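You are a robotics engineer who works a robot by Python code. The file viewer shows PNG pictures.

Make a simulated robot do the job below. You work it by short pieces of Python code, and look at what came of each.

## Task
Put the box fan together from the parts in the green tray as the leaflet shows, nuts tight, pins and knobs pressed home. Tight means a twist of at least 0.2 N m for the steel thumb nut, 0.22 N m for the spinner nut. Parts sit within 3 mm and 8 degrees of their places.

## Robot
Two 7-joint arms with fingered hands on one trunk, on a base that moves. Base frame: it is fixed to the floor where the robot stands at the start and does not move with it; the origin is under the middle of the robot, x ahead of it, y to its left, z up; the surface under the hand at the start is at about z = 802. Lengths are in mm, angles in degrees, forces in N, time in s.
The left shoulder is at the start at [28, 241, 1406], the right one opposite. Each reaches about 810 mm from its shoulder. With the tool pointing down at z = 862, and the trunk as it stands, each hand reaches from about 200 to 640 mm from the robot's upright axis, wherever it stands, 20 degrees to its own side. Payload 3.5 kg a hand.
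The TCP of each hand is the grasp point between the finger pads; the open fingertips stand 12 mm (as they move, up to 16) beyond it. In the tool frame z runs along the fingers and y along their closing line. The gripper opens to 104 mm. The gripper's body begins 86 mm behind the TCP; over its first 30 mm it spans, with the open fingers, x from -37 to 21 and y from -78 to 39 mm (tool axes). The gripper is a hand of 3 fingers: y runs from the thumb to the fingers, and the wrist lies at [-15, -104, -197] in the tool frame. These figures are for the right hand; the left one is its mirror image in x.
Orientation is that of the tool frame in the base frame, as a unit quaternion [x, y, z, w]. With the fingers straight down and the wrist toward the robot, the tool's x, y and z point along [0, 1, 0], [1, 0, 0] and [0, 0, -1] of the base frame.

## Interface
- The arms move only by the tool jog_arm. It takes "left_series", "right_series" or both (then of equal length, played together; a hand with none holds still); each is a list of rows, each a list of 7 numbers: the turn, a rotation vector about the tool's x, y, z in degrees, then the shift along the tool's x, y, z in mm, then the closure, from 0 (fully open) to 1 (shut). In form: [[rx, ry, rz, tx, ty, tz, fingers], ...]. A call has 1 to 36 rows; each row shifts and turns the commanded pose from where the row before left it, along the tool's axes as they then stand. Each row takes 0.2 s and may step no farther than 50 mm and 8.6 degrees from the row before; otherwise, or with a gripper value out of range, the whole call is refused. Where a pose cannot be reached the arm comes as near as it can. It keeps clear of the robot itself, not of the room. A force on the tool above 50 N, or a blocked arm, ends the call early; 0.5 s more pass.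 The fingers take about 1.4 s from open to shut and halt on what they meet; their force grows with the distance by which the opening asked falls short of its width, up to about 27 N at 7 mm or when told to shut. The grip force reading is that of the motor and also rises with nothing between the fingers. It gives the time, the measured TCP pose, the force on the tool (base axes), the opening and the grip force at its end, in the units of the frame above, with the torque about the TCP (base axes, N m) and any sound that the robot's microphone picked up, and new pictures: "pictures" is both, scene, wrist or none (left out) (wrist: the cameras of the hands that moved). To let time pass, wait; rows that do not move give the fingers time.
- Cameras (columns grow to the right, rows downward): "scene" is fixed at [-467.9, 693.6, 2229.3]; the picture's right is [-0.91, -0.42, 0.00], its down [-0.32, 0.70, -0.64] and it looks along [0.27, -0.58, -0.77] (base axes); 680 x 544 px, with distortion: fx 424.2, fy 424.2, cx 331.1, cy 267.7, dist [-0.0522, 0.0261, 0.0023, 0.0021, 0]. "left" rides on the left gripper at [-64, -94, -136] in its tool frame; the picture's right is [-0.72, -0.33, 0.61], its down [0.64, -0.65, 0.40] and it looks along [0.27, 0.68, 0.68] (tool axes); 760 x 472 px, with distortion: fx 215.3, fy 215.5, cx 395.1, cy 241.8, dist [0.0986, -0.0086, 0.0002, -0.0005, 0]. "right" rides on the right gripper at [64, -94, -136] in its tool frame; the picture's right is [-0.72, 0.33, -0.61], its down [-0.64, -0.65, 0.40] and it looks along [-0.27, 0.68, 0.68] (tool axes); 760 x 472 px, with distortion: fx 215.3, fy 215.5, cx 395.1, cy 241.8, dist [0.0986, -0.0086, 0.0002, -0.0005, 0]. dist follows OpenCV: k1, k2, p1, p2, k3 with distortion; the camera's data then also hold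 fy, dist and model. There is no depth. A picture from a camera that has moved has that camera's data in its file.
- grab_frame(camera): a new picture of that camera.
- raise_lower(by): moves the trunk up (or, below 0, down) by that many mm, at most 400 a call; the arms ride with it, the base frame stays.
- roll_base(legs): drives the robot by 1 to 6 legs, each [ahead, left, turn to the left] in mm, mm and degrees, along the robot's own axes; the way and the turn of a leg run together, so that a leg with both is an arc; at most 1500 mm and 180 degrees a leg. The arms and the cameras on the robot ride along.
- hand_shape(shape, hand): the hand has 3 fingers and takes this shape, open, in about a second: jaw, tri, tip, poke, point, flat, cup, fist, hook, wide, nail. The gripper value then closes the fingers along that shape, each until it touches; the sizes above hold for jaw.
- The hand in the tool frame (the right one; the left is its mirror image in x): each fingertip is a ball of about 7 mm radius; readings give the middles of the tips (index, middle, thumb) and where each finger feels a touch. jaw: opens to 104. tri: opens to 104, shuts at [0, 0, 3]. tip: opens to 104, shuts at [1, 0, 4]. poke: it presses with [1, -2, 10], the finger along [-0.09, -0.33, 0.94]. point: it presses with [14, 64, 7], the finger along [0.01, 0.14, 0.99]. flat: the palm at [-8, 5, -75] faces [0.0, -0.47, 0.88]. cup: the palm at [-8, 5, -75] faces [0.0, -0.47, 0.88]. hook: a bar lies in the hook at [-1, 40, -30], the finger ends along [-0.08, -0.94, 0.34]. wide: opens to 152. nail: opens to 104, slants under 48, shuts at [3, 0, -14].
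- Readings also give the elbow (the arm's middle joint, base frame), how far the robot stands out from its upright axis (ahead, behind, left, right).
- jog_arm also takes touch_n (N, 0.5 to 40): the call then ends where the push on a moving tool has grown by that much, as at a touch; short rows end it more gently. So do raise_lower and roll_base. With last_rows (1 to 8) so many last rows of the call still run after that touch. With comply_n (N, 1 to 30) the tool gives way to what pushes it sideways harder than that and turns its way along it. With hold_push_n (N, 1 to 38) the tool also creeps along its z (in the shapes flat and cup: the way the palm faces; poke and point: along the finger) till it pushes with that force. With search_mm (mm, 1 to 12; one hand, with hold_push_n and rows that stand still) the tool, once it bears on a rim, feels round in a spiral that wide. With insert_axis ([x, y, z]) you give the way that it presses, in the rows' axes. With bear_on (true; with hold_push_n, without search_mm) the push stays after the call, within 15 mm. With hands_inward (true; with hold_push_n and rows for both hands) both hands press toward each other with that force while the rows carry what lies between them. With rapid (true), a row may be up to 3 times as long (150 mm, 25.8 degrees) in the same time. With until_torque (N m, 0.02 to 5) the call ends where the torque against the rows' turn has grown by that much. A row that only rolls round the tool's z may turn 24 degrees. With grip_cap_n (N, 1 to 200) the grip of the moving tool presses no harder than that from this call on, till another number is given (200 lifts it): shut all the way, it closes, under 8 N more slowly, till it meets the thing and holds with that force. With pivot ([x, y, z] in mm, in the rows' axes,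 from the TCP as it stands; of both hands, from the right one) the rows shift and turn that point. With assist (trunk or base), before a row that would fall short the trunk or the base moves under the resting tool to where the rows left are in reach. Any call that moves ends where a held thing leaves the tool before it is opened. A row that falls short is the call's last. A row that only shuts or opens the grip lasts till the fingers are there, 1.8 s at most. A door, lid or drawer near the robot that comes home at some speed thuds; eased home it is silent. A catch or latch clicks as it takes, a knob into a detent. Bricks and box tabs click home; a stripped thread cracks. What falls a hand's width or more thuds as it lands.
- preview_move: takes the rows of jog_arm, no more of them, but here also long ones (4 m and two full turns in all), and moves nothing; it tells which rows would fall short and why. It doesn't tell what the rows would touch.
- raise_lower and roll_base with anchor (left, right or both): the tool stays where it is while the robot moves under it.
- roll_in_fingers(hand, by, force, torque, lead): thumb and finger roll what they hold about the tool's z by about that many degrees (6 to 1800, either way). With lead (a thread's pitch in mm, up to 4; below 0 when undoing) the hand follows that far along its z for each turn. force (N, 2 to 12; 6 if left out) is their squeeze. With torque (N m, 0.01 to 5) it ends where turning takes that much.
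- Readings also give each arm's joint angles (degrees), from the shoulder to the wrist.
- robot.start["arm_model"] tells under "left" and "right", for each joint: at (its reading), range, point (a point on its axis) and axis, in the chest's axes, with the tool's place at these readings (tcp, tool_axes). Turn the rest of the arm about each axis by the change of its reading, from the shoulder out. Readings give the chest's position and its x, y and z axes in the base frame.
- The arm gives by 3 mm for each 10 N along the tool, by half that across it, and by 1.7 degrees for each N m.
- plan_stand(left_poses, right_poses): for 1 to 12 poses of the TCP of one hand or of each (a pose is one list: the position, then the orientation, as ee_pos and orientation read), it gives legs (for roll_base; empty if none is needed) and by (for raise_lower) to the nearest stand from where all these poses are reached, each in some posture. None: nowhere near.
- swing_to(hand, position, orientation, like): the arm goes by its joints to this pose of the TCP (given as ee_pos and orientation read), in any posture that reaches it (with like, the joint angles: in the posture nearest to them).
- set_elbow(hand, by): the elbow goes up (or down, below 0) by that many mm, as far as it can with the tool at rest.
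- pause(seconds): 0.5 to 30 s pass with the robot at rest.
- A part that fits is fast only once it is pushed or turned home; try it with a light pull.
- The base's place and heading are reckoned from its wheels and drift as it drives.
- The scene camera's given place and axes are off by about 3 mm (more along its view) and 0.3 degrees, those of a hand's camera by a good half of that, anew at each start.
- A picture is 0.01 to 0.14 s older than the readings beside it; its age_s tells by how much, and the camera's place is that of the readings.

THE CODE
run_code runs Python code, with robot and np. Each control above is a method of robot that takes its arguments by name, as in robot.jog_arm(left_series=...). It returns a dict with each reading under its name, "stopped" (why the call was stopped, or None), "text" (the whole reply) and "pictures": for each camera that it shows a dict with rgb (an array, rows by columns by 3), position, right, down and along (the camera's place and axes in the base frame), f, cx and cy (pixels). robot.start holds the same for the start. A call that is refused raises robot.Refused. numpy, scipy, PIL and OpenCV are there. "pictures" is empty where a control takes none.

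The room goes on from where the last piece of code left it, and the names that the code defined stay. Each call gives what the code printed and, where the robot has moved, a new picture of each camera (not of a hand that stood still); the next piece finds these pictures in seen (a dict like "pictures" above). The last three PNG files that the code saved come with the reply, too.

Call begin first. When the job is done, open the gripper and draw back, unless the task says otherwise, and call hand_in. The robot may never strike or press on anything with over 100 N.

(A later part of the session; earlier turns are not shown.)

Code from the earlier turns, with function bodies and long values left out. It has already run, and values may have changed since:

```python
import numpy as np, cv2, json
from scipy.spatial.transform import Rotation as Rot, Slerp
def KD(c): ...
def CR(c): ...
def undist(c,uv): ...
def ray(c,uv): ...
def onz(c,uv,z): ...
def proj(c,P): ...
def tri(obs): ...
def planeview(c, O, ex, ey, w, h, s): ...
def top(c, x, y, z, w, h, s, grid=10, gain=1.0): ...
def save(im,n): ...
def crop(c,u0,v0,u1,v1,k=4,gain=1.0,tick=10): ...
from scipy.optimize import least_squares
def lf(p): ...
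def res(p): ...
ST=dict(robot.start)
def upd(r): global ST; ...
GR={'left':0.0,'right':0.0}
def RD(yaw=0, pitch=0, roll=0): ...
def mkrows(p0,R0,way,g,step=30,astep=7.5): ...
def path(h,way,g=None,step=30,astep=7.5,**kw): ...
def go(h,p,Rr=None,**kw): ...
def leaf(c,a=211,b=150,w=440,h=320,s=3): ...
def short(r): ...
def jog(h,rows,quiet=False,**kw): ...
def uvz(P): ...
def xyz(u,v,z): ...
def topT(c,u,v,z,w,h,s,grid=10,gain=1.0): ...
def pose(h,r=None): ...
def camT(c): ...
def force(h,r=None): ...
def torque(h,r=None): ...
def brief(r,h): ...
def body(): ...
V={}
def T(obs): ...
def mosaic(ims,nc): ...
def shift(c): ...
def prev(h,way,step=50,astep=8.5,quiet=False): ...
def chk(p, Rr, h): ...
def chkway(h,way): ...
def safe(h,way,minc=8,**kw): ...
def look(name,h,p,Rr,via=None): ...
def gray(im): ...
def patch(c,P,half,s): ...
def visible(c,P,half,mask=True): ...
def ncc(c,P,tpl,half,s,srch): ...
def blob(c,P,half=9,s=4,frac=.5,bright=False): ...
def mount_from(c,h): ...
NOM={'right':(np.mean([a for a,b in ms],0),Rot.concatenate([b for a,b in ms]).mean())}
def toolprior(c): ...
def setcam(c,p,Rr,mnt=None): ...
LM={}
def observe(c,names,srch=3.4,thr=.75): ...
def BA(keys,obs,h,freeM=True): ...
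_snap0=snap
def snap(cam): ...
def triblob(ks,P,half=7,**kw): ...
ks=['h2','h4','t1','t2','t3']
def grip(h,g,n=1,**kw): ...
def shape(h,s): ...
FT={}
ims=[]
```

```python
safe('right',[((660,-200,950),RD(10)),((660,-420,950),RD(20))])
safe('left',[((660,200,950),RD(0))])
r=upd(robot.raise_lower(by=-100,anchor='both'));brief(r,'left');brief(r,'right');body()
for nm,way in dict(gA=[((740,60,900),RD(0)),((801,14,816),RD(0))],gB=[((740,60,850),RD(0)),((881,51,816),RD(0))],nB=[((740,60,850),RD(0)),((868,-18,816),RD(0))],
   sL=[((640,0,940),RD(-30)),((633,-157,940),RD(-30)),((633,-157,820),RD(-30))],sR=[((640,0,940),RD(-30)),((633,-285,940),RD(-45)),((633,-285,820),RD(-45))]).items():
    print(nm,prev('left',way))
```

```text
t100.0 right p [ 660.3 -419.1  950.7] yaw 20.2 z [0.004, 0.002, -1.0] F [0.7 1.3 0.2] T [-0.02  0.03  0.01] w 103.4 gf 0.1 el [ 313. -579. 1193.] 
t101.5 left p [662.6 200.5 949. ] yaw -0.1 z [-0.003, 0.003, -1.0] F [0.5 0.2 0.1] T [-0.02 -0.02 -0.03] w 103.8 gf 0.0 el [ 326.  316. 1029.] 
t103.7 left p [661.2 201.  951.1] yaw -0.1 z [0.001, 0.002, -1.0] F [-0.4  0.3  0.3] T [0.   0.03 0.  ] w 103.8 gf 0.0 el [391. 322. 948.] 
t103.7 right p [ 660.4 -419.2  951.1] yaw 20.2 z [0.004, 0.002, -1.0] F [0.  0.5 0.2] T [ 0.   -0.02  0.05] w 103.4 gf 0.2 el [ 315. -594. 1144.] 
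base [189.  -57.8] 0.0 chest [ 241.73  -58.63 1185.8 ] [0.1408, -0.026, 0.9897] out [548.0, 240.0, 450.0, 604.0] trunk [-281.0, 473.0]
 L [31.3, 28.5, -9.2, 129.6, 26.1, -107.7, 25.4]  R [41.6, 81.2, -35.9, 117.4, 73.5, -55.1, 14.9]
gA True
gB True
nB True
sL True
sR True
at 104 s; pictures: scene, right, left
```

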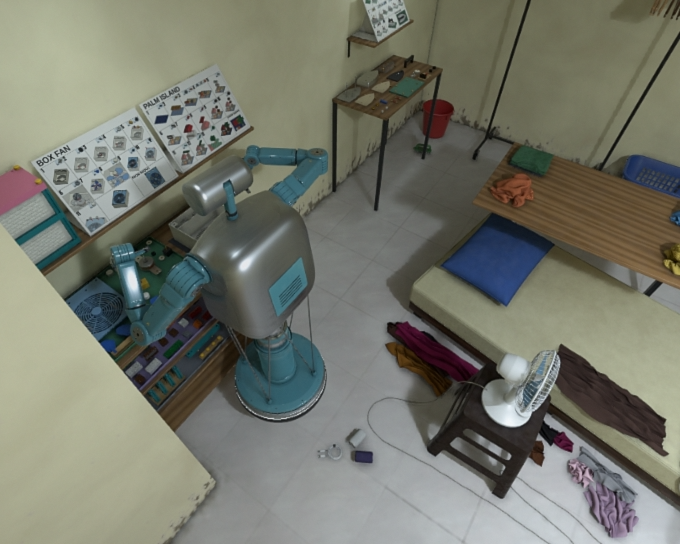

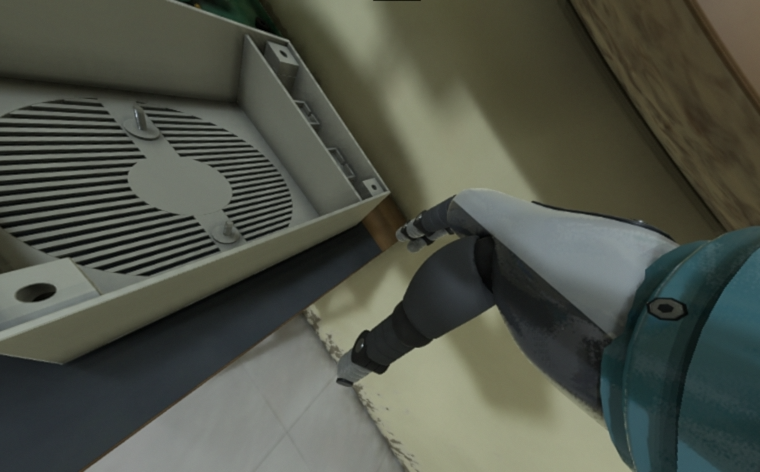

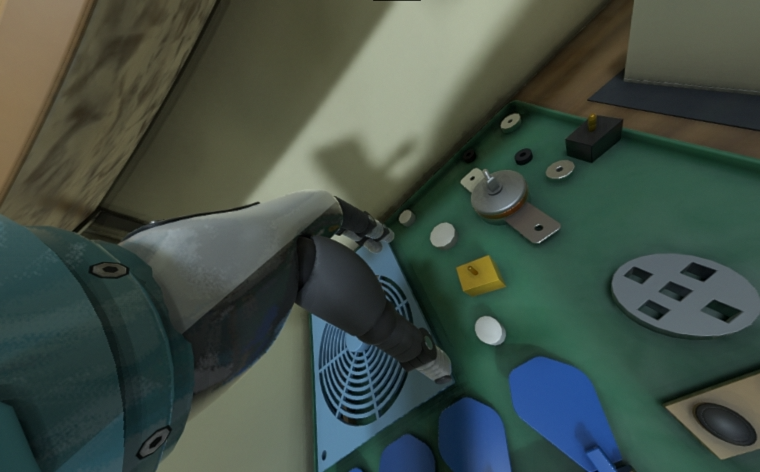

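```python
V['l2']=snap('left')
look('l3','left',(730,110,925),RD(0))
look('l4','left',(730,60,925),RD(25))
look('l5','left',(700,30,940),RD(-40))
look('l6','left',(650,-90,945),RD(-10))
look('l7','left',(660,-170,945),RD(-45))
look('l8','left',(650,-190,945),RD(-80))
look('l9','left',(640,-120,945),RD(-25,-10))
body()
ks=[k for k in('l3','l4','l5','l6','l7','l8','l9') if k in V]
save(mosaic([V[k]['rgb'] for k in ks],2),'a.png')
```

```text
t105.0 left p [728.8 109.8 925.5] yaw -0.1 z [-0.0, 0.003, -1.0] F [-0.   0.1  0.1] T [ 0.   -0.01 -0.04] w 103.8 gf 0.0 el [443. 254. 953.] 
t106.8 left p [731.7  59.4 923.2] yaw 25.3 z [-0.001, 0.003, -1.0] F [ 0.3 -1.1  0.7] T [-0.03  0.03  0.01] w 103.8 gf 0.0 el [479. 213. 977.] 
t109.6 left p [700.   30.6 940.4] yaw -40.1 z [-0.004, -0.0, -1.0] F [-0.2 -0.   0.5] T [-0.03  0.04  0.01] w 103.8 gf 0.1 el [470. 295. 998.] 
t111.7 left p [649.4 -90.1 946.4] yaw -9.9 z [0.003, 0.0, -1.0] F [-0.7  0.2  0. ] T [-0.03  0.01  0.02] w 103.8 gf 0.1 el [ 509.  187. 1010.] 
t113.7 left p [ 660.9 -171.5  944.5] yaw -45.3 z [-0.003, 0.001, -1.0] F [ 0.8 -0.7  0.1] T [ 0.03 -0.01  0.01] w 103.8 gf 0.0 el [ 527.  166. 1045.] 
t115.6 left p [ 647.8 -189.6  943.9] yaw -80.3 z [0.006, 0.003, -1.0] F [0.6 0.2 0. ] T [ 0.01 -0.02  0.03] w 103.8 gf 0.1 el [ 539.  162. 1062.] 
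t118.3 left p [ 640.3 -119.5  944.4] yaw -24.6 z [-0.162, 0.075, -0.984] F [-0.3 -0.4 -0.5] T [0.04 0.03 0.04] w 103.8 gf 0.0 el [ 539.  183. 1064.] 
base [188.9 -57.8] 0.0 chest [ 241.04  -58.76 1187.2 ] [0.1409, -0.026, 0.9897] out [547.0, 240.0, 306.0, 604.0] trunk [-281.0, 473.0]
 L [73.2, 5.1, -68.4, 100.0, 43.8, -97.1, 54.9]  R [41.5, 81.2, -36.0, 117.4, 73.4, -55.0, 14.9]
at 119 s; pictures: scene, left, a.png
```

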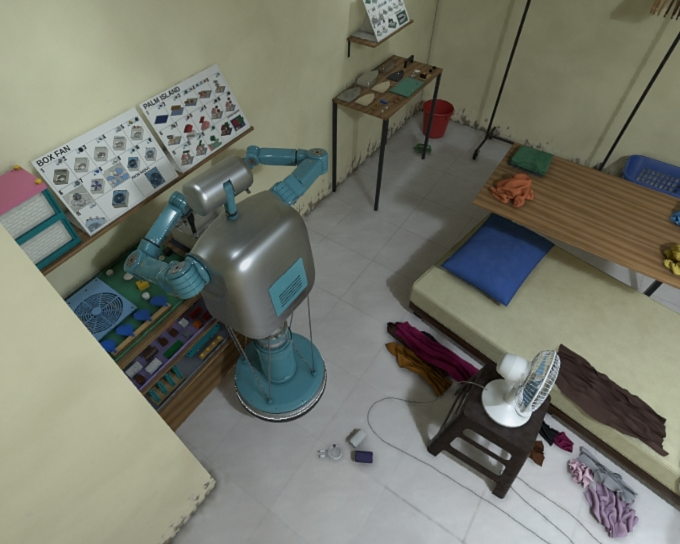

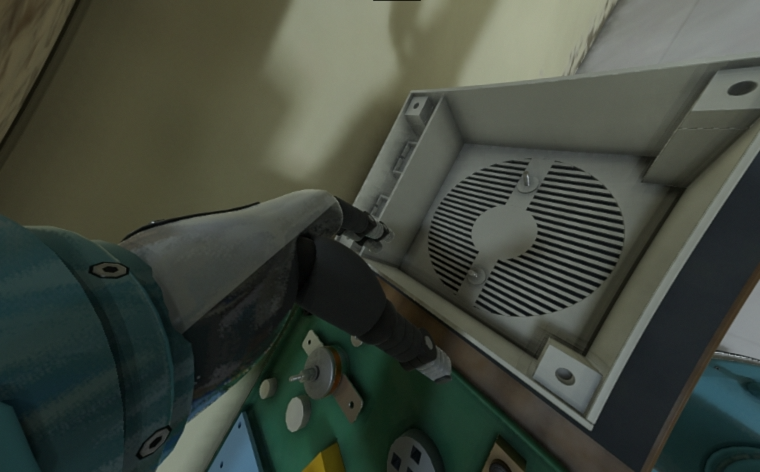

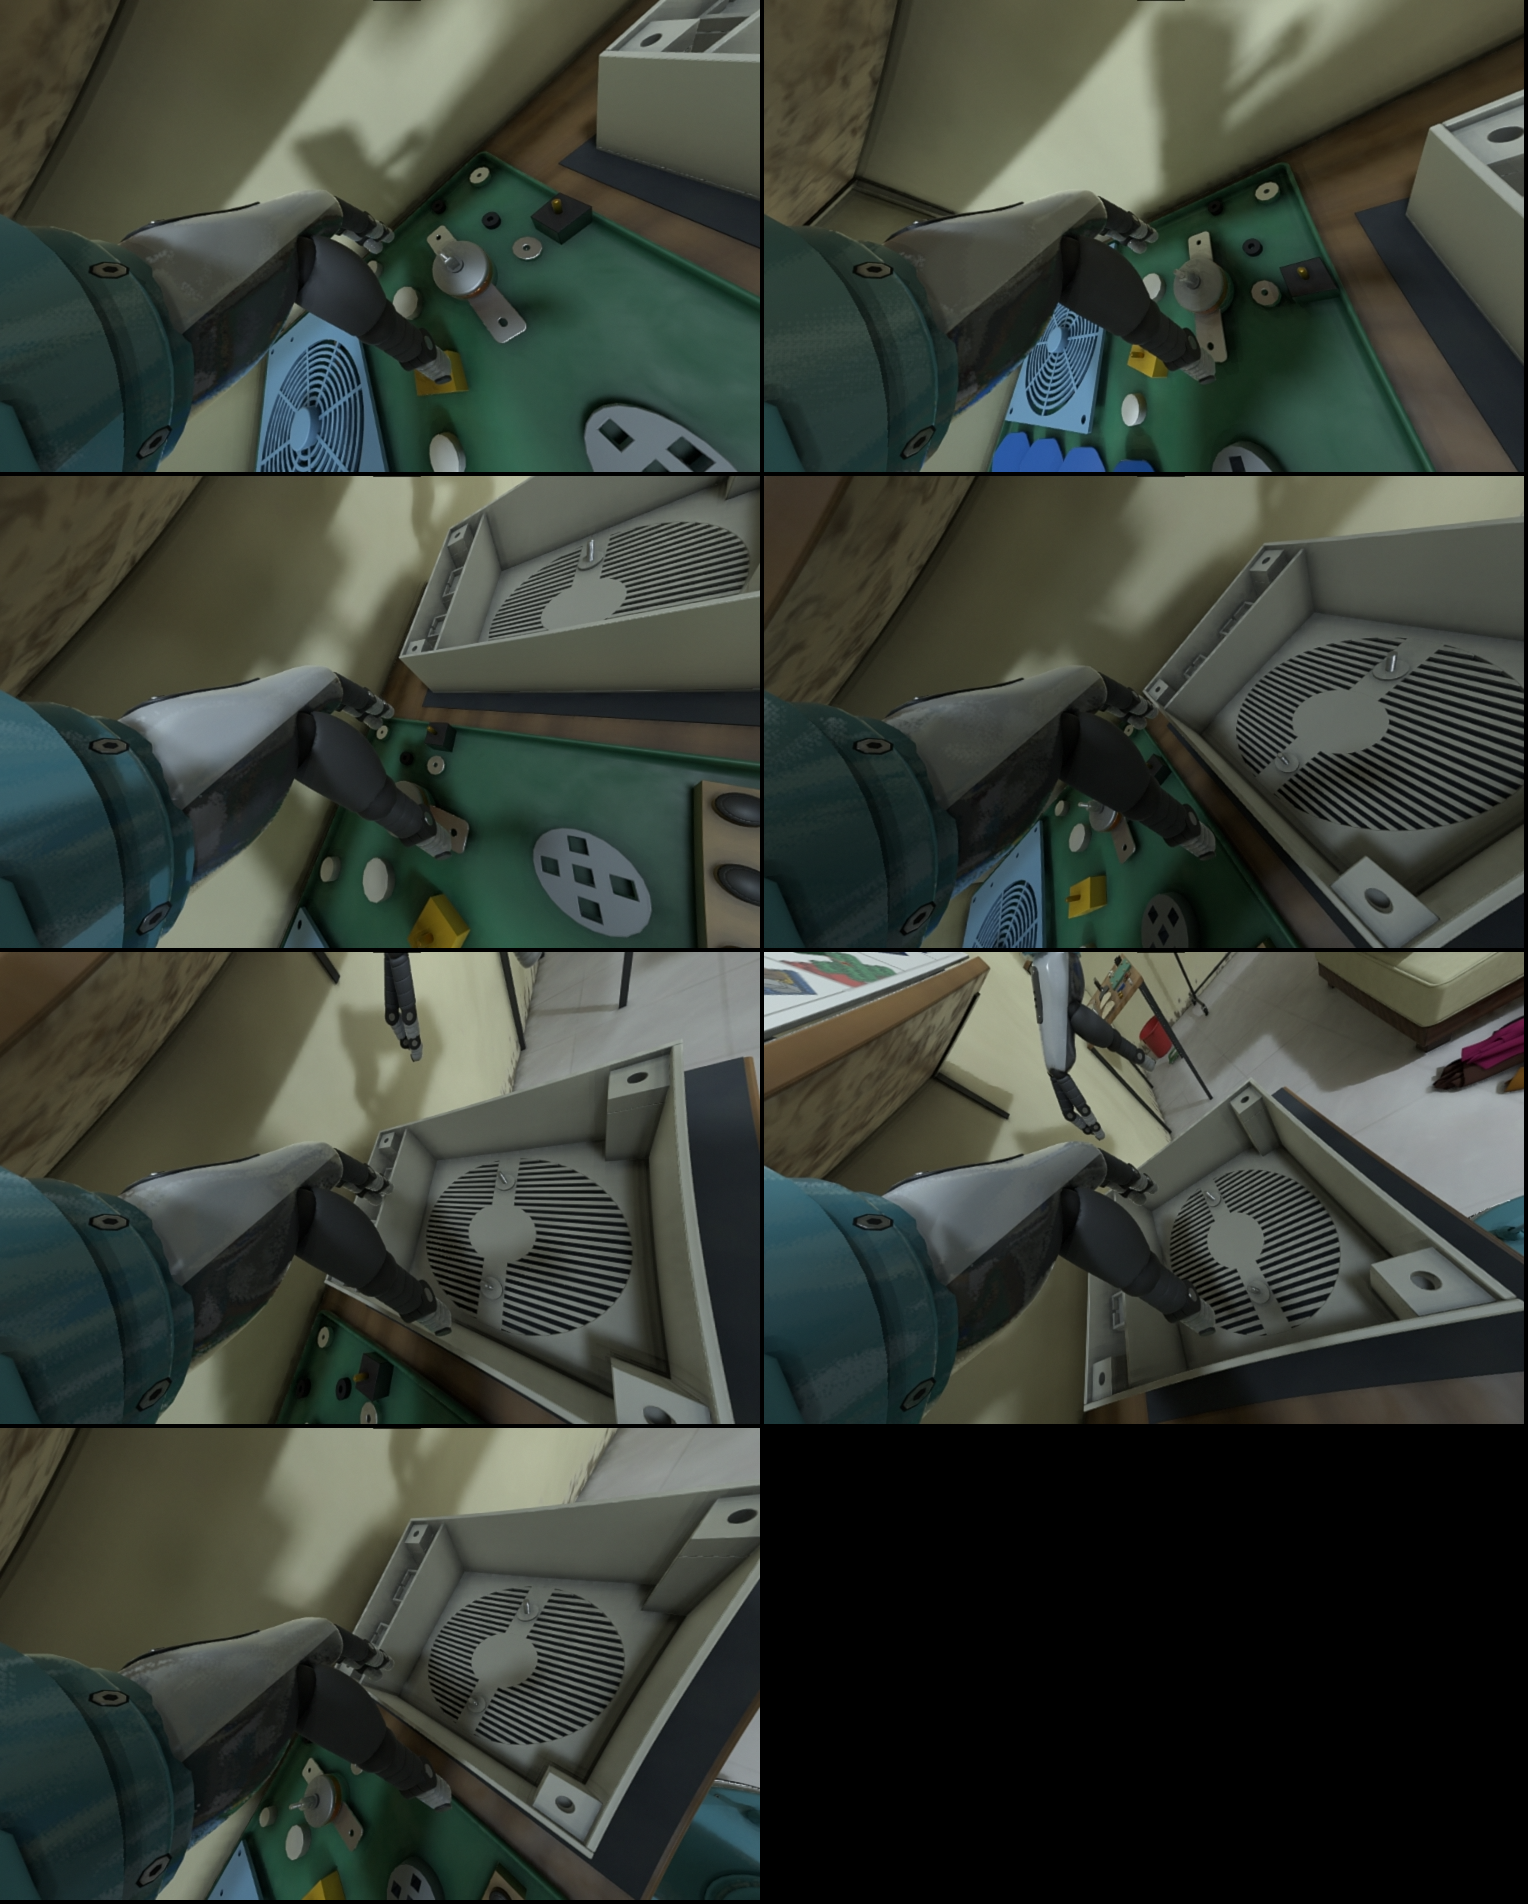

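```python
for n,(P,hf,d) in dict(nutA=((744.6,11.6,815.2),8,5.4),nutB=((868.4,-17.7,815.6),8,5.7),motF=((696.9,76.3,820),9,6.8),motB=((825.7,77.6,819.5),9,6.6),hub=((596.8,56.9,826.8),10,11),grA=((801.7,14,813.4),7,6.5),grB=((881.2,51.1,813.1),7,6.6)).items():
    LM[n]=dict(P=np.array(P,float),kind='b',half=hf,d=d)
from scipy.sparse import lil_matrix
def BA2(keys,obs):
    names=sorted({n for k in keys for n in obs[k] if sum(n in obs[j] for j in keys)>=2})
    pri=[toolprior(V[k]) for k in keys];o=12;nk=len(keys)
    def unpack(x):
        mnt={h:(NOM[h][0]+x[6*i:6*i+3],NOM[h][1]*Rot.from_rotvec(np.radians(x[6*i+3:6*i+6]))) for i,h in enumerate(('left','right'))}
        cs={k:setcam(V[k],pri[i][0]+x[o+6*i:o+3+6*i],pri[i][1]*Rot.from_rotvec(np.radians(x[o+3+6*i:o+6+6*i])),mnt[V[k]['hand']]) for i,k in enumerate(keys)}
        Ps={n:x[o+6*nk+3*j:o+3+6*nk+3*j] for j,n in enumerate(names)}
        return mnt,cs,Ps
    def f(x):
        mnt,cs,Ps=unpack(x);r=[x[:3]/1.7,x[3:6]/.17,x[6:9]/1.7,x[9:12]/.17]
        for i,k in enumerate(keys):
            r+=[x[o+6*i:o+3+6*i]/.45,x[o+3+6*i:o+6+6*i]/.1]
            ns=[n for n in obs[k] if n in Ps]
            if ns:
                w=np.array([.2 if LM[n]['kind']=='t' else .4 for n in ns])[:,None]
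                r.append(np.nan_to_num(((proj(cs[k],np.array([Ps[n] for n in ns]))-np.array([obs[k][n] for n in ns]))/w).ravel()))
        return np.concatenate(r)
    x0=np.r_[np.zeros(o+6*nk),np.concatenate([LM[n]['P'] for n in names])]
    s=least_squares(f,x0,loss='soft_l1',f_scale=1.5,max_nfev=15)
    mnt,cs,Ps=unpack(s.x)
    C=np.linalg.inv(s.jac.T@s.jac)
    print('mount',s.x[:12],'\nsd',np.sqrt(np.diag(C))[:12])
    for i,k in enumerate(keys):
        ns=[n for n in obs[k] if n in Ps]
        if not ns: continue
        e=proj(cs[k],np.array([Ps[n] for n in ns]))-np.array([obs[k][n] for n in ns])
        print(k,len(ns),'med %.2f max %.1f'%(np.median(np.abs(e)),np.abs(e).max()),s.x[o+6*i:o+6+6*i])
    return mnt,cs,Ps
keys=[k for k in V]
for it in range(2):
    obs={k:observe(V[k],LM) for k in keys}
    if it:
        for k in keys: obs[k]={n:uv for n,uv in obs[k].items() if np.linalg.norm(proj(V[k],LM[n]['P'])-uv)<1.5}
    mnt,cs,Ps=BA2(keys,obs)
    V.update(cs);MNT=mnt
    for n in Ps: LM[n]['P']=Ps[n]
for n in Ps: print(n,Ps[n])
```

```text
mount [-0.18  0.39  0.65 -0.03  0.36 -0.11 -0.2   0.8   0.91 -0.15 -0.04  0.07] 
sd [0.43 0.42 0.97 0.07 0.09 0.07 0.36 0.39 0.97 0.07 0.07 0.06]
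h1 23 med 0.08 max 3.5 [-0.05 -0.14 -0.04  0.07 -0.21  0.13]
h2 21 med 0.06 max 1.0 [-0.05  0.17 -0.16  0.23  0.07  0.1 ]
h3 26 med 0.10 max 0.9 [ 0.07  0.15 -0.07  0.08  0.01  0.02]
h4 18 med 0.14 max 0.7 [-0.1  -0.03 -0.08  0.19 -0.06  0.07]
l1 7 med 0.22 max 2.0 [ 0.04 -0.04  0.04 -0.15  0.09 -0.03]
h5 14 med 0.09 max 0.5 [ 0.15 -0.13  0.   -0.22 -0.03  0.06]
h6 19 med 0.08 max 0.6 [-0.06 -0.13 -0.01  0.13 -0.21  0.02]
h7 19 med 0.10 max 0.7 [ 0.19  0.14  0.02 -0.11 -0.02  0.02]
h8 22 med 0.07 max 0.9 [ 0.22  0.13 -0.11  0.06 -0.18  0.07]
h9 19 med 0.09 max 0.6 [ 0.06 -0.05  0.    0.11 -0.08 -0.  ]
t1 13 med 0.37 max 1.5 [ 0.08  0.11 -0.2   0.    0.33 -0.05]
t2 7 med 0.32 max 1.0 [ 0.09 -0.04 -0.04 -0.1  -0.08  0.04]
t3 9 med 0.49 max 1.4 [ 0.08 -0.05 -0.15 -0.1   0.24 -0.12]
l2 7 med 0.18 max 1.9 [-0.   -0.02  0.01  0.05 -0.02 -0.16]
l3 7 med 0.24 max 1.2 [ 0.07 -0.07 -0.02 -0.05 -0.06 -0.04]
l4 5 med 0.07 max 0.1 [ 0.01 -0.05 -0.01  0.01 -0.05  0.03]
l5 14 med 0.15 max 3.9 [ 0.01 -0.06 -0.07  0.07  0.18 -0.08]
l6 17 med 0.11 max 1.1 [ 0.09 -0.11 -0.16  0.01  0.08 -0.08]
l7 17 med 0.13 max 1.3 [-0.08  0.12 -0.21  0.21  0.13 -0.03]
l8 15 med 0.10 max 0.6 [-0.01 -0.07 -0.12  0.02  0.02  0.01]
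l9 20 med 0.07 max 0.4 [ 0.17 -0.02 -0.11 -0.11  0.17 -0.01]
mount [-0.39  0.39  0.88 -0.04  0.29 -0.1  -0.47  0.97  0.9  -0.17 -0.09  0.08] 
sd [0.41 0.41 0.98 0.07 0.08 0.06 0.36 0.39 0.98 0.07 0.07 0.06]
h1 22 med 0.06 max 0.4 [-0.07 -0.32 -0.12  0.01 -0.14  0.11]
h2 21 med 0.06 max 1.1 [-0.19  0.21 -0.15  0.17  0.1   0.06]
h3 26 med 0.07 max 0.8 [-0.01  0.24  0.05  0.06  0.   -0.01]
h4 18 med 0.12 max 0.7 [-0.34 -0.   -0.01  0.09 -0.02  0.04]
l1 5 med 0.09 max 0.3 [ 0.07 -0.05  0.06 -0.09  0.09  0.01]
h5 14 med 0.09 max 0.7 [ 0.29 -0.24  0.15 -0.16  0.    0.02]
h6 19 med 0.07 max 0.3 [-0.12 -0.35  0.13  0.1  -0.14 -0.01]
h7 19 med 0.07 max 0.4 [ 0.29  0.2   0.18 -0.04  0.01  0.01]
h8 22 med 0.09 max 0.6 [ 0.31  0.18 -0.1   0.09 -0.12  0.04]
h9 19 med 0.06 max 0.3 [-0.04 -0.26  0.15  0.05 -0.02  0.01]
t1 11 med 0.12 max 0.6 [ 0.    0.28 -0.34  0.05  0.21 -0.09]
t2 7 med 0.18 max 0.3 [ 0.28 -0.02 -0.12 -0.15 -0.   -0.02]
t3 10 med 0.20 max 0.5 [ 0.17 -0.23 -0.48 -0.05  0.28 -0.14]
l2 6 med 0.09 max 0.2 [ 0.05  0.11 -0.   -0.02  0.06 -0.1 ]
l3 7 med 0.09 max 0.7 [ 0.23 -0.2   0.01 -0.11 -0.06 -0.  ]
l4 5 med 0.10 max 0.1 [ 0.02 -0.04  0.02 -0.02 -0.02 -0.  ]
l5 13 med 0.08 max 0.5 [ 0.01 -0.04 -0.09  0.04  0.1  -0.04]
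l6 17 med 0.06 max 0.8 [ 0.02 -0.23 -0.25  0.05  0.02 -0.05]
l7 19 med 0.05 max 0.3 [-0.16  0.2  -0.3   0.22  0.06 -0.03]
l8 16 med 0.08 max 0.5 [-0.11 -0.01 -0.2   0.01 -0.03  0.02]
l9 20 med 0.09 max 0.5 [ 0.16  0.01 -0.01 -0.05  0.08 -0.  ]
BL [ 780.54 -122.25  895.92]
BR [ 782.84 -319.04  894.96]
FL [ 534.34 -123.21  895.06]
FR [ 535.07 -320.08  894.29]
f0 [ 667.63 -220.94  804.77]
f1 [ 599.63 -220.77  804.64]
f10 [ 552.84 -173.86  804.76]
f11 [ 540.56 -220.57  804.64]
f12 [ 552.8  -267.26  804.54]
f13 [ 586.79 -301.75  803.84]
f14 [ 680.53 -301.85  804.49]
f15 [ 714.69 -267.76  804.52]
f2 [ 655.5  -192.86  804.84]
f3 [ 656.05 -249.07  804.39]
f4 [ 611.77 -192.76  804.69]
f5 [ 611.63 -248.9   804.61]
f6 [ 726.26 -221.19  804.81]
f7 [ 714.25 -174.7   805.  ]
f8 [ 679.59 -140.54  805.22]
f9 [ 587.21 -139.92  804.93]
grA [801.77  14.41 813.63]
grB [881.29  51.45 813.37]
hub [596.67  57.15 826.82]
motB [825.67  78.13 819.83]
motF [696.81  76.81 820.14]
nutA [744.7   12.06 815.26]
nutB [868.46 -17.38 815.72]
at 119 s; pictures: none, as the robot has not moved
```

```python
ACT=set(LM)   # landmarks that are still where they were
def refine(c,names=None,verbose=True):
    p0,R0=toolprior(c);c=setcam(c,p0,R0)
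    ob=observe(c,[n for n in (names or ACT)])
    for it in range(2):
        ns=list(ob)
        if len(ns)<2: 
            if verbose: print('  refine: few landmarks',ns)
            c['n']=0;return c
        P=np.array([LM[n]['P'] for n in ns]);U=np.array([ob[n] for n in ns]);w=np.array([.2 if LM[n]['kind']=='t' else .45 for n in ns])[:,None]
        def cam(x): return setcam(c,p0+x[:3],R0*Rot.from_rotvec(np.radians(x[3:])))
        s=least_squares(lambda x:np.r_[x[:3]/.6,x[3:]/.13,np.nan_to_num((proj(cam(x),P)-U)/w).ravel()],np.zeros(6),loss='soft_l1')
        e=np.linalg.norm(proj(cam(s.x),P)-U,axis=1)
        ob={n:ob[n] for n,ee in zip(ns,e) if ee<1.3}
    c=cam(s.x);c['n']=len(ns)
    if verbose: print('  refine n=%d med %.2f'%(len(ns),np.median(e)),'corr',s.x,'tool',c['tool'][0])
    return c
def settle(t=0.5): return upd(robot.pause(seconds=t))
def loc(h,t=0.5,verbose=True):
    if t: settle(t)
    return refine(snap(h),verbose=verbose)
def rel(h,d,dR=None,g=None,step=10,astep=7.5,**kw):
    p0,R0=pose(h)
    return jog(h,mkrows(p0,R0,[(p0+np.array(d,float),(dR*R0) if dR is not None else None)],GR[h] if g is None else g,step,astep),**kw)
def servo(h,p,Rr,n=2,tol=.4,off=(0,0,0)):
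    # bring tool-frame point off to p, by vision
    for i in range(n+1):
        c=loc(h,verbose=False);pt,Rt=c['tool']
        d=np.array(p)-Rr.apply(off)-pt;dR=Rr*Rt.inv()
        if (np.linalg.norm(d)<tol and np.degrees(dR.magnitude())<.3) or i==n: break
        rel(h,d,dR if np.degrees(dR.magnitude())>.2 else None,quiet=True)
    print('  servo n=%d'%c['n'],'left over',d,'%.2f deg'%np.degrees(dR.magnitude()))
    return c
def G(w): return float(np.clip(1-w/104.,0,1))
def tips(h): print('  tips',ST[h+'_fingertips'])
def near(c,P,r=45,k=6,gain=1.4):
    u,v=proj(c,P);u=int(u);v=int(v)
    return crop(c,max(0,u-r),max(0,v-r),min(760,u+r),min(472,v+r),k,gain,20)
shape('left','tri')
safe('left',[((680,0,940),RD(0)),((740,14,900),RD(0)),((790,14,860),RD(0))],g=G(36))
gA=LM['grA']['P'].copy()
c=servo('left',(gA[0],gA[1],845),RD(0));tips('left')
save(near(c,gA,80,5),'a.png')
```

```text
t122.4 left p [790.4  13.8 860.8] yaw -0.4 z [-0.006, -0.0, -1.0] F [0.9 0.1 0. ] T [ 0.   -0.01  0.  ] w 34.6 gf 0.1 el [ 519.  256. 1049.] 
  servo n=3 left over [-0.84  0.1  -0.29] 0.26 deg
  tips [[-8.9, 25.3, 4.0], [8.9, 25.2, 4.0], [-0.5, -26.8, 3.4]]
at 125 s; pictures: scene, left, a.png
```

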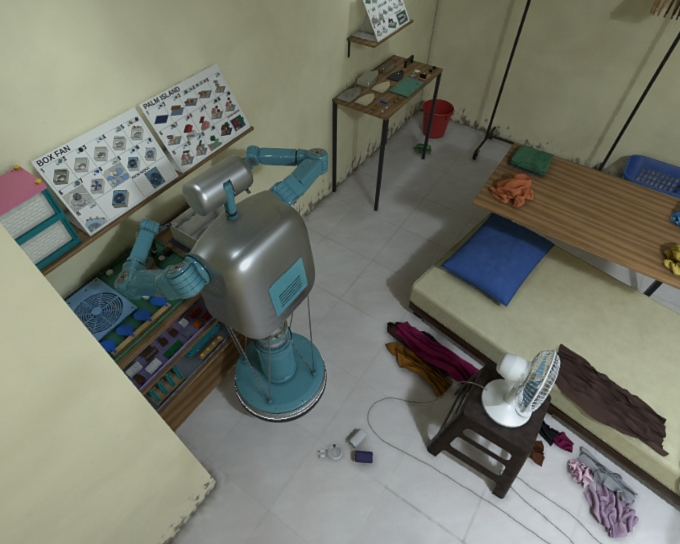

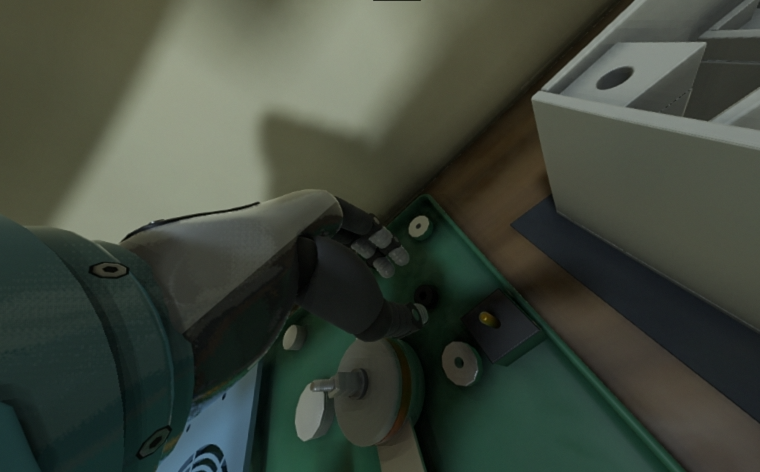

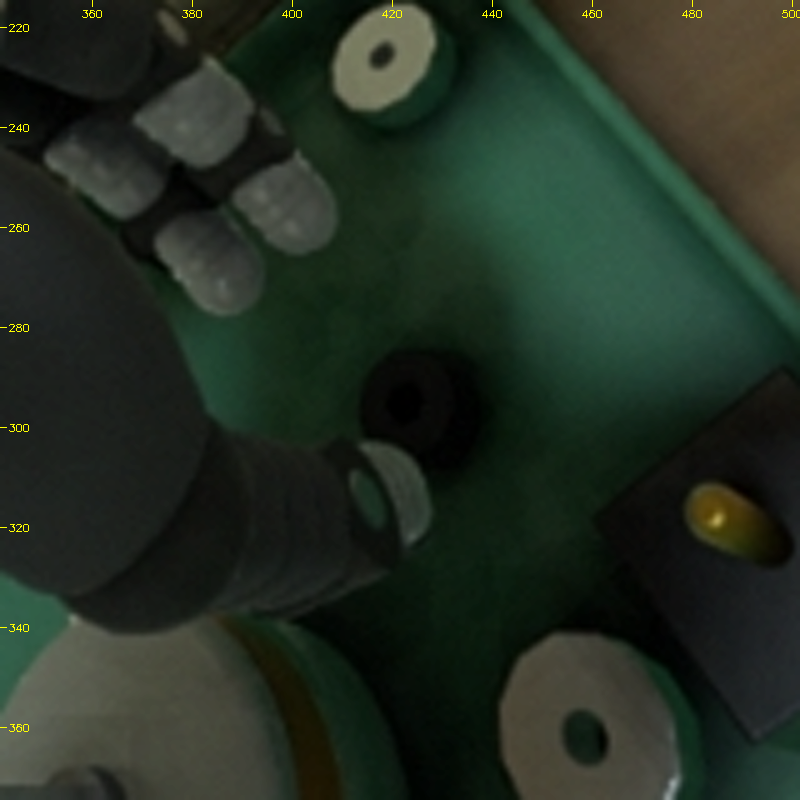

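```python
def down(h,dist,n=2.0,st=1.0,**kw):
    p0,R0=pose(h);k=int(np.ceil(dist/st))
    d=R0.inv().apply([0,0,-dist/k])
    return jog(h,[[0,0,0,*map(float,d),GR[h]]]*k,touch_n=n,**kw)
rel('left',(-1.5,0,-22))
r=down('left',14,2.0,1.0)
r=settle();brief(r,'left');tips('left')
c=loc('left');save(near(c,gA,60,6,2),'a.png')
```

```text
t126.2 left p [800.5  14.2 822.3] yaw -0.1 z [0.002, -0.004, -1.0] F [-0.3 -1.   0.6] T [-0.04 -0.01  0.02] w 34.6 gf 0.0 el [ 516.  243. 1036.] 
t128.6 left p [801.2  13.6 816.1] yaw -0.1 z [0.002, -0.004, -1.0] F [ 0.1 -0.5 -0.2] T [-0.   -0.04  0.01] w 36.6 gf 0.1 el [ 516.  243. 1031.] STOP:stopped in row 9 (left hand): the force on the tool changed by as much as was asked; the commanded pose now lies on the row's line, as far along as the tool got
    >> stopped in row 9 (left hand): the force on the tool changed by as much as was asked; the commanded pose now lies on the row's line, as far along as the tool got
t129.1 left p [801.2  13.6 816.2] yaw -0.1 z [0.002, -0.004, -1.0] F [-0.3 -0.2  0.5] T [-0.03  0.   -0.04] w 35.3 gf 0.0 el [ 516.  243. 1031.] 
    >> left_mean force: [-0.59, 0.22, -0.21]
    >> left_touch: [-, -, [-3.2, -29.5, 12.0]]
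    >> right_mean force: [0.07, 0.1, -0.04]
  tips [[-8.9, 25.3, 4.0], [8.9, 25.2, 4.0], [-0.5, -26.8, 3.4]]
  refine n=2 med 0.17 corr [ 0.62 -0.04  0.33 -0.01 -0.   -0.01] tool [801.81  14.25 816.91]
at 130 s; pictures: scene, left, a.png
```

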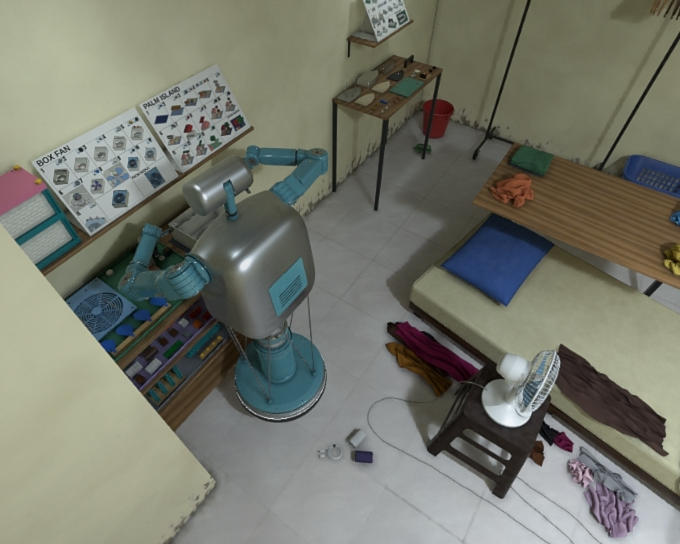

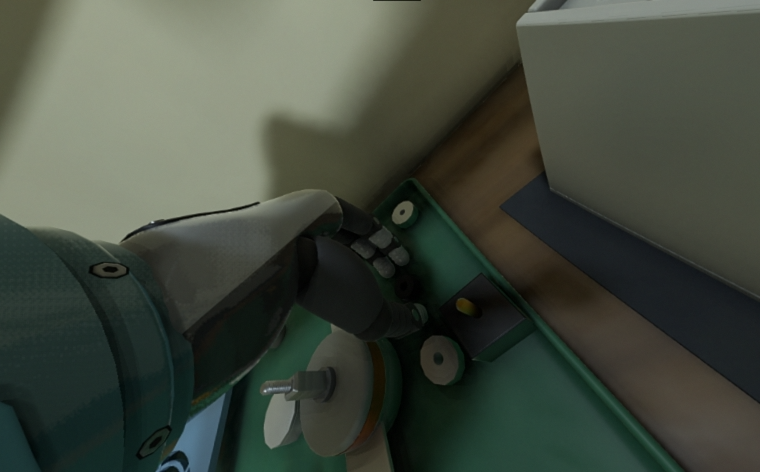

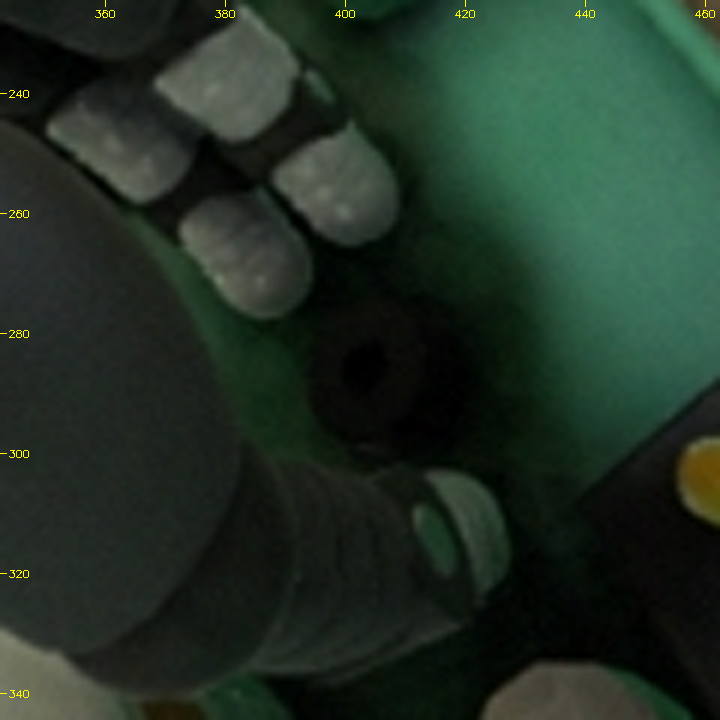

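```python
r=grip('left',1.0,grip_cap_n=6)
r=settle(0.6);brief(r,'left');tips('left')
c1=snap('left')
r=rel('left',(0,0,24),step=6)
r=settle(0.6);brief(r,'left');tips('left')
c2=snap('left')
ACT.discard('grA')
save(mosaic([crop(c1,350,235,450,335,7,2.6),crop(c2,350,235,450,335,7,2.6)],2),'a.png')
```

```text
t131.5 left p [801.3  13.7 816.2] yaw -0.1 z [0.003, -0.003, -1.0] F [0.6 0.6 0.2] T [-0.03  0.01 -0.02] w 10.7 gf 5.9 el [ 516.  243. 1031.] 
    >> left_mean force: [0.0, 0.0, 0.17]
    >> left_touch: [[-5.2, 6.6, 4.1], [3.8, 6.8, 4.7], [0.0, -10.0, 2.8]]
    >> right_mean force: [-0.24, 0.14, -0.08]
t132.1 left p [801.3  13.7 816.3] yaw -0.1 z [0.003, -0.003, -1.0] F [-0.2 -0.3  0.5] T [-0.02  0.04 -0.03] w 10.3 gf 5.9 el [ 516.  243. 1031.] 
    >> left_mean force: [0.52, 0.12, 0.31]
    >> left_touch: [[-7.1, 7.3, 5.1], [4.5, 6.7, 4.0], [-0.6, -9.6, 3.1]]
    >> right_mean force: [-0.34, -0.09, -0.21]
  tips [[-8.4, 9.8, 3.8], [8.8, 10.0, 2.9], [0.3, -15.7, 3.6]]
t133.3 left p [801.7  13.7 840.2] yaw -0.1 z [0.003, -0.003, -1.0] F [-0.9  0.2 -0.4] T [ 0.04 -0.03  0.  ] w 10.2 gf 5.6 el [ 520.  243. 1038.] 
    >> left_touch: [[-6.2, 6.3, 3.9], [5.1, 6.2, 3.9], [-0.2, -10.3, 3.5]]
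t133.9 left p [801.8  13.9 840. ] yaw -0.1 z [0.003, -0.003, -1.0] F [ 0.  -0.7 -0.5] T [-0.03  0.04 -0.02] w 10.2 gf 5.4 el [ 520.  243. 1038.] 
    >> left_mean force: [-0.31, -0.01, -0.35]
    >> left_touch: [[-5.6, 5.8, 3.4], [5.3, 7.0, 3.5], [0.4, -9.8, 2.2]]
    >> right_mean force: [-0.14, 0.2, -0.03]
  tips [[-8.4, 9.8, 3.8], [8.8, 10.0, 2.9], [0.3, -15.7, 3.6]]
at 134 s; pictures: scene, left, a.png
```

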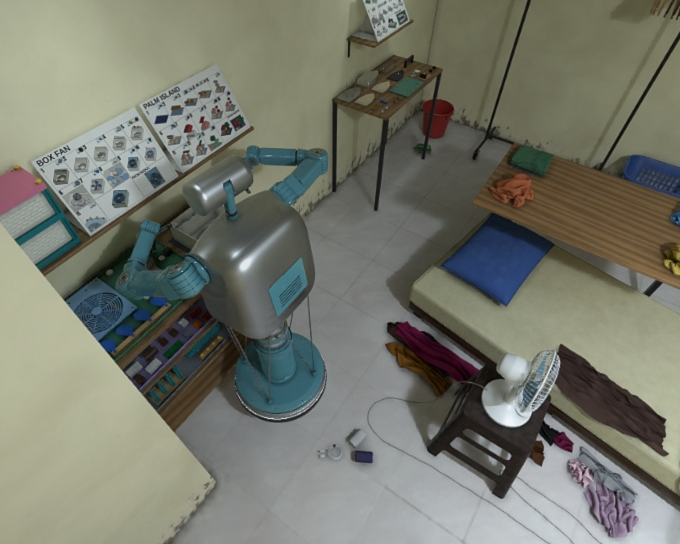

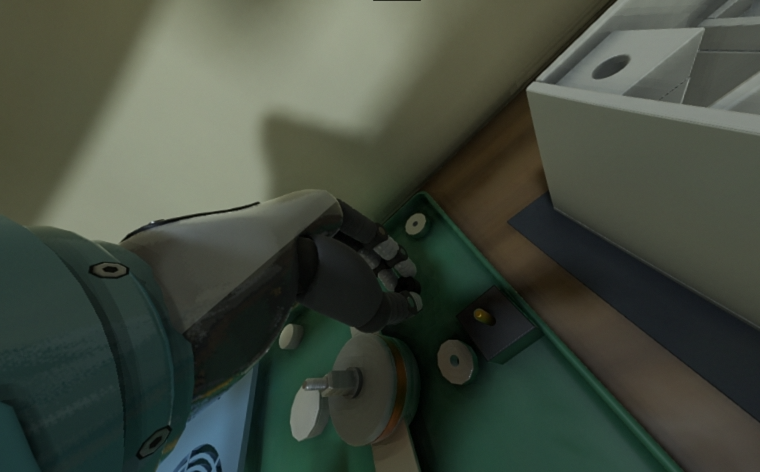

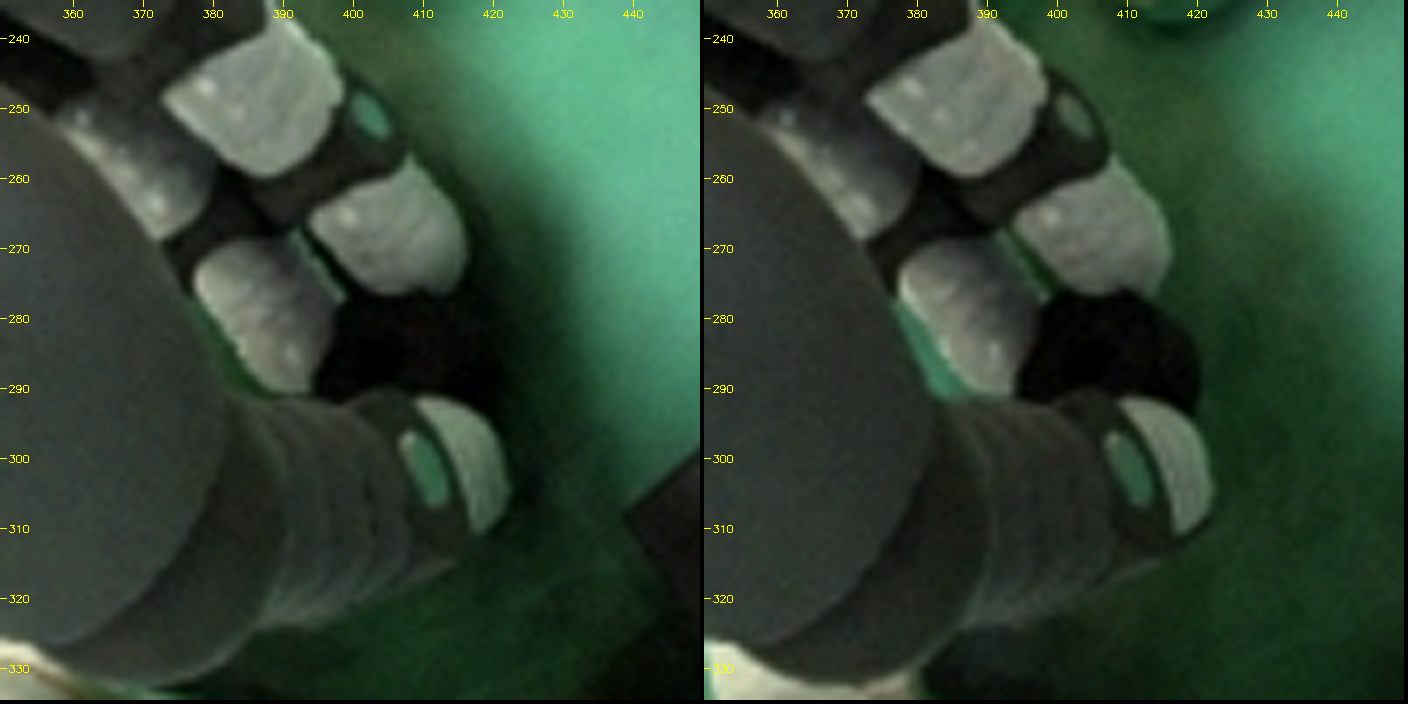

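```python
SL=np.array([632.8,-157.0]);SR=np.array([633.2,-285.3])
for yaw in(0,-10,-20,-30):
    print(yaw,prev('left',[((740,14,900),None),((680,-20,935),RD(yaw)),((*SR,935),RD(yaw)),((*SR,820),RD(yaw))]))
safe('left',[((790,14,865),None),((745,0,900),None),((690,-20,935),RD(-10)),((*SL,935),RD(-10)),((*SL,875),RD(-10))])
c=loc('left');cr=loc('right')
save(np.hstack([near(c,(*SL,830),70,5),near(cr,(*SL,850),70,5)]),'a.png')
```

```text
left hand would fall short: row 10, 12, 13 (row 10: joint 2 at its end (1 is at the shoulder); short by 27.0 mm and 0.0 degrees; no clear posture reaches the last pose from here; it does with the base -71.0 mm ahead and -71.0 to the left; it does with the tool turned by [-12.0, -8.0, 0.0] degrees about the base axes; with assist the robot looks for a place from which the rows are in reach)
0 False
left hand would fall short: row 10, 12, 13 (row 10: joint 2 at its end (1 is at the shoulder); short by 10.0 mm and 0.0 degrees; no clear posture reaches the last pose from here; it does with the base -71.0 mm ahead and -71.0 to the left; it does with the tool turned by [-14.0, -6.0, 0.0] degrees about the base axes; with assist the robot looks for a place from which the rows are in reach)
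-10 False
-20 True
-30 True
t136.9 left p [ 633.3 -156.3  875.1] yaw -9.9 z [0.001, 0.001, -1.0] F [ 0.2 -0.2 -0.3] T [ 0.03  0.03 -0.06] w 10.1 gf 5.9 el [ 525.  152. 1037.] 
    >> left_touch: [[-6.1, 7.2, 3.8], [4.8, 7.0, 3.6], [-1.0, -10.4, 2.6]]
  refine n=16 med 0.17 corr [-0.22 -1.08 -1.07 -0.    0.06  0.08] tool [ 632.61 -157.23  875.03]
  refine n=14 med 0.29 corr [-0.62 -1.19  1.36  0.09  0.03  0.01] tool [ 659.73 -419.33  950.19]
at 138 s; pictures: scene, left, a.png
```

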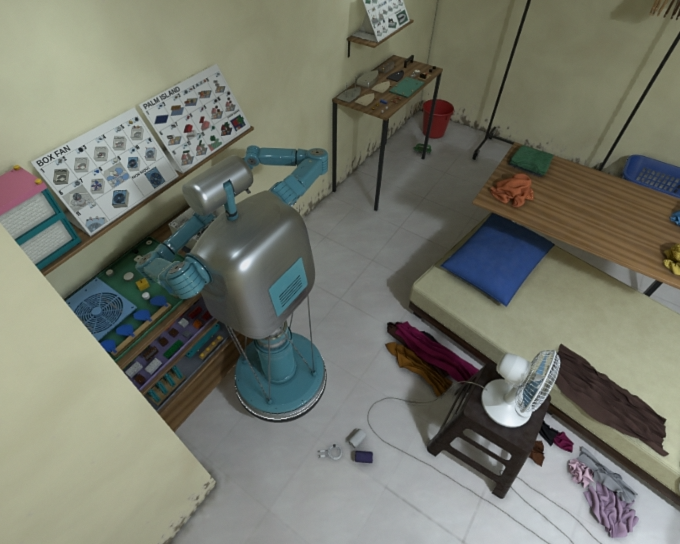

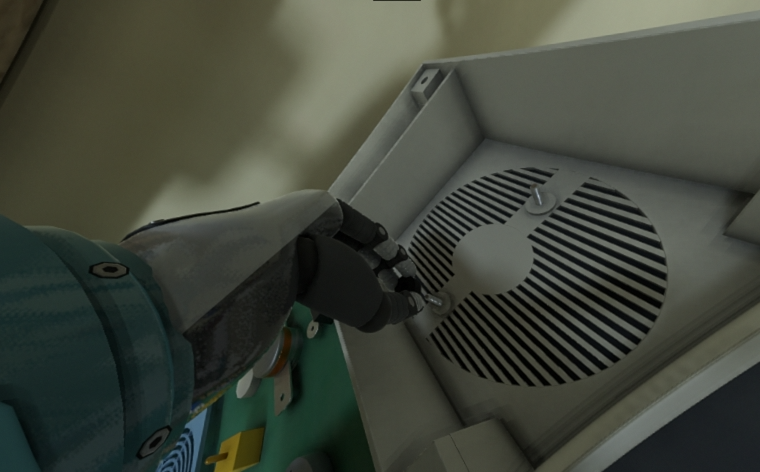

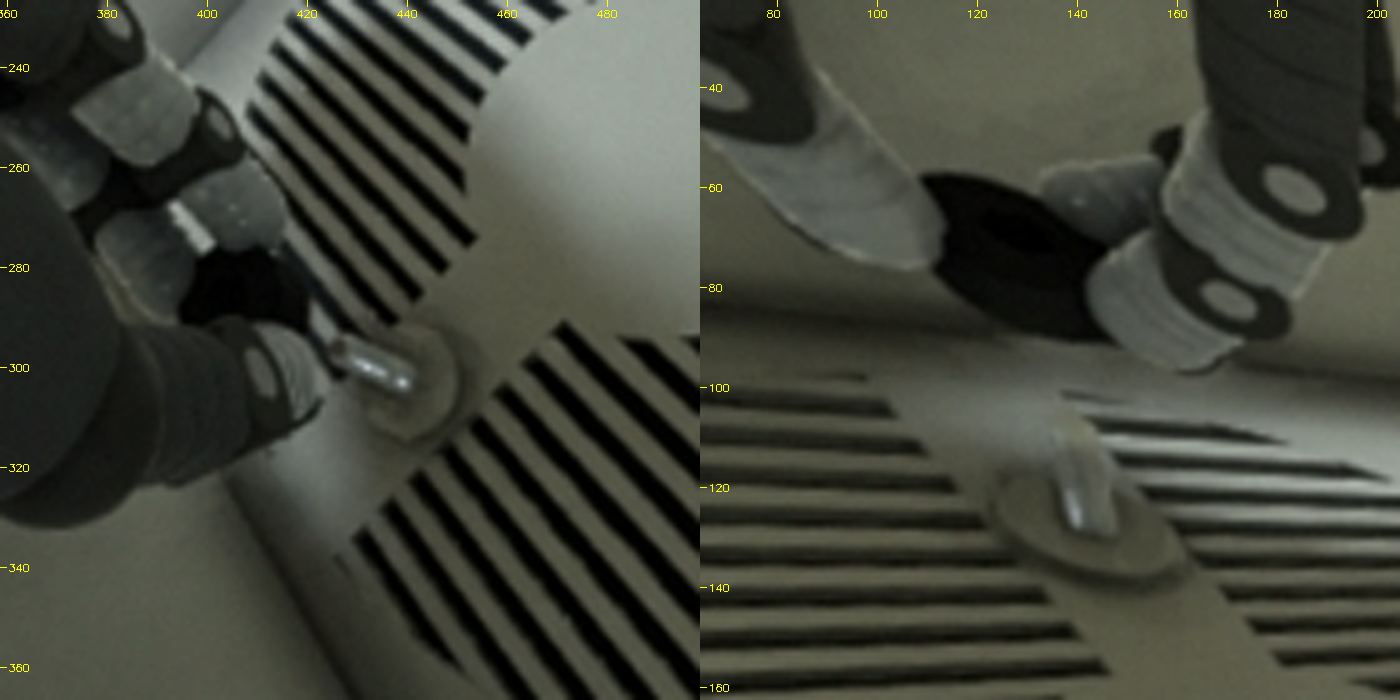

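```python
def circ(P,r,Rr=None,n=40):
    t=np.linspace(0,2*np.pi,n);Q=np.stack([r*np.cos(t),r*np.sin(t),0*t],1)
    return np.array(P)+(Rr.apply(Q) if Rr is not None else Q)
def over(c,P,curves,r=35,k=10,gain=1.6,gamma=1.0):
    u,v=proj(c,P);u0=int(np.clip(u-r,0,760-2*r));v0=int(np.clip(v-r,0,472-2*r))
    im=crop(c,u0,v0,u0+2*r,v0+2*r,k,1.0,10)
    im=np.clip(255*(im/255.*gain)**gamma,0,255).astype(np.uint8)
    cols=[(255,60,60),(60,255,60),(80,160,255),(255,255,0),(255,0,255),(0,255,255)]
    for i,C in enumerate(curves):
        q=(proj(c,np.array(C,float))-[u0,v0]+.5)*k
        if np.isnan(q).any(): continue
        cv2.polylines(im,[np.round(q*8).astype(np.int32)],False,cols[i%6],1,cv2.LINE_AA,3)
    return im
off=np.array([-.2,-.9,0])
c=servo('left',(*SL,850),RD(-10),off=off);cr=loc('right',0)
p,Rr=c['tool']
cv=[circ(p+Rr.apply(off+[0,0,3]),9.7),circ(p+Rr.apply(off+[0,0,3]),3.2),circ(p+Rr.apply(off+[0,0,12]),9.7),circ((*SL,834),2.5),circ((*SL,808),11)]
save(np.hstack([over(c,(*SL,835),cv,gain=2,gamma=.6),over(cr,(*SL,835),cv,gain=2,gamma=.6)]),'a.png')
```

```text
servo n=15 left over [ 0.68  0.04 -0.32] 0.19 deg
  refine n=13 med 0.27 corr [-0.62 -1.06  1.21  0.09  0.02  0.03] tool [ 659.73 -419.2   950.09]
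at 141 s; pictures: scene, left, a.png
```

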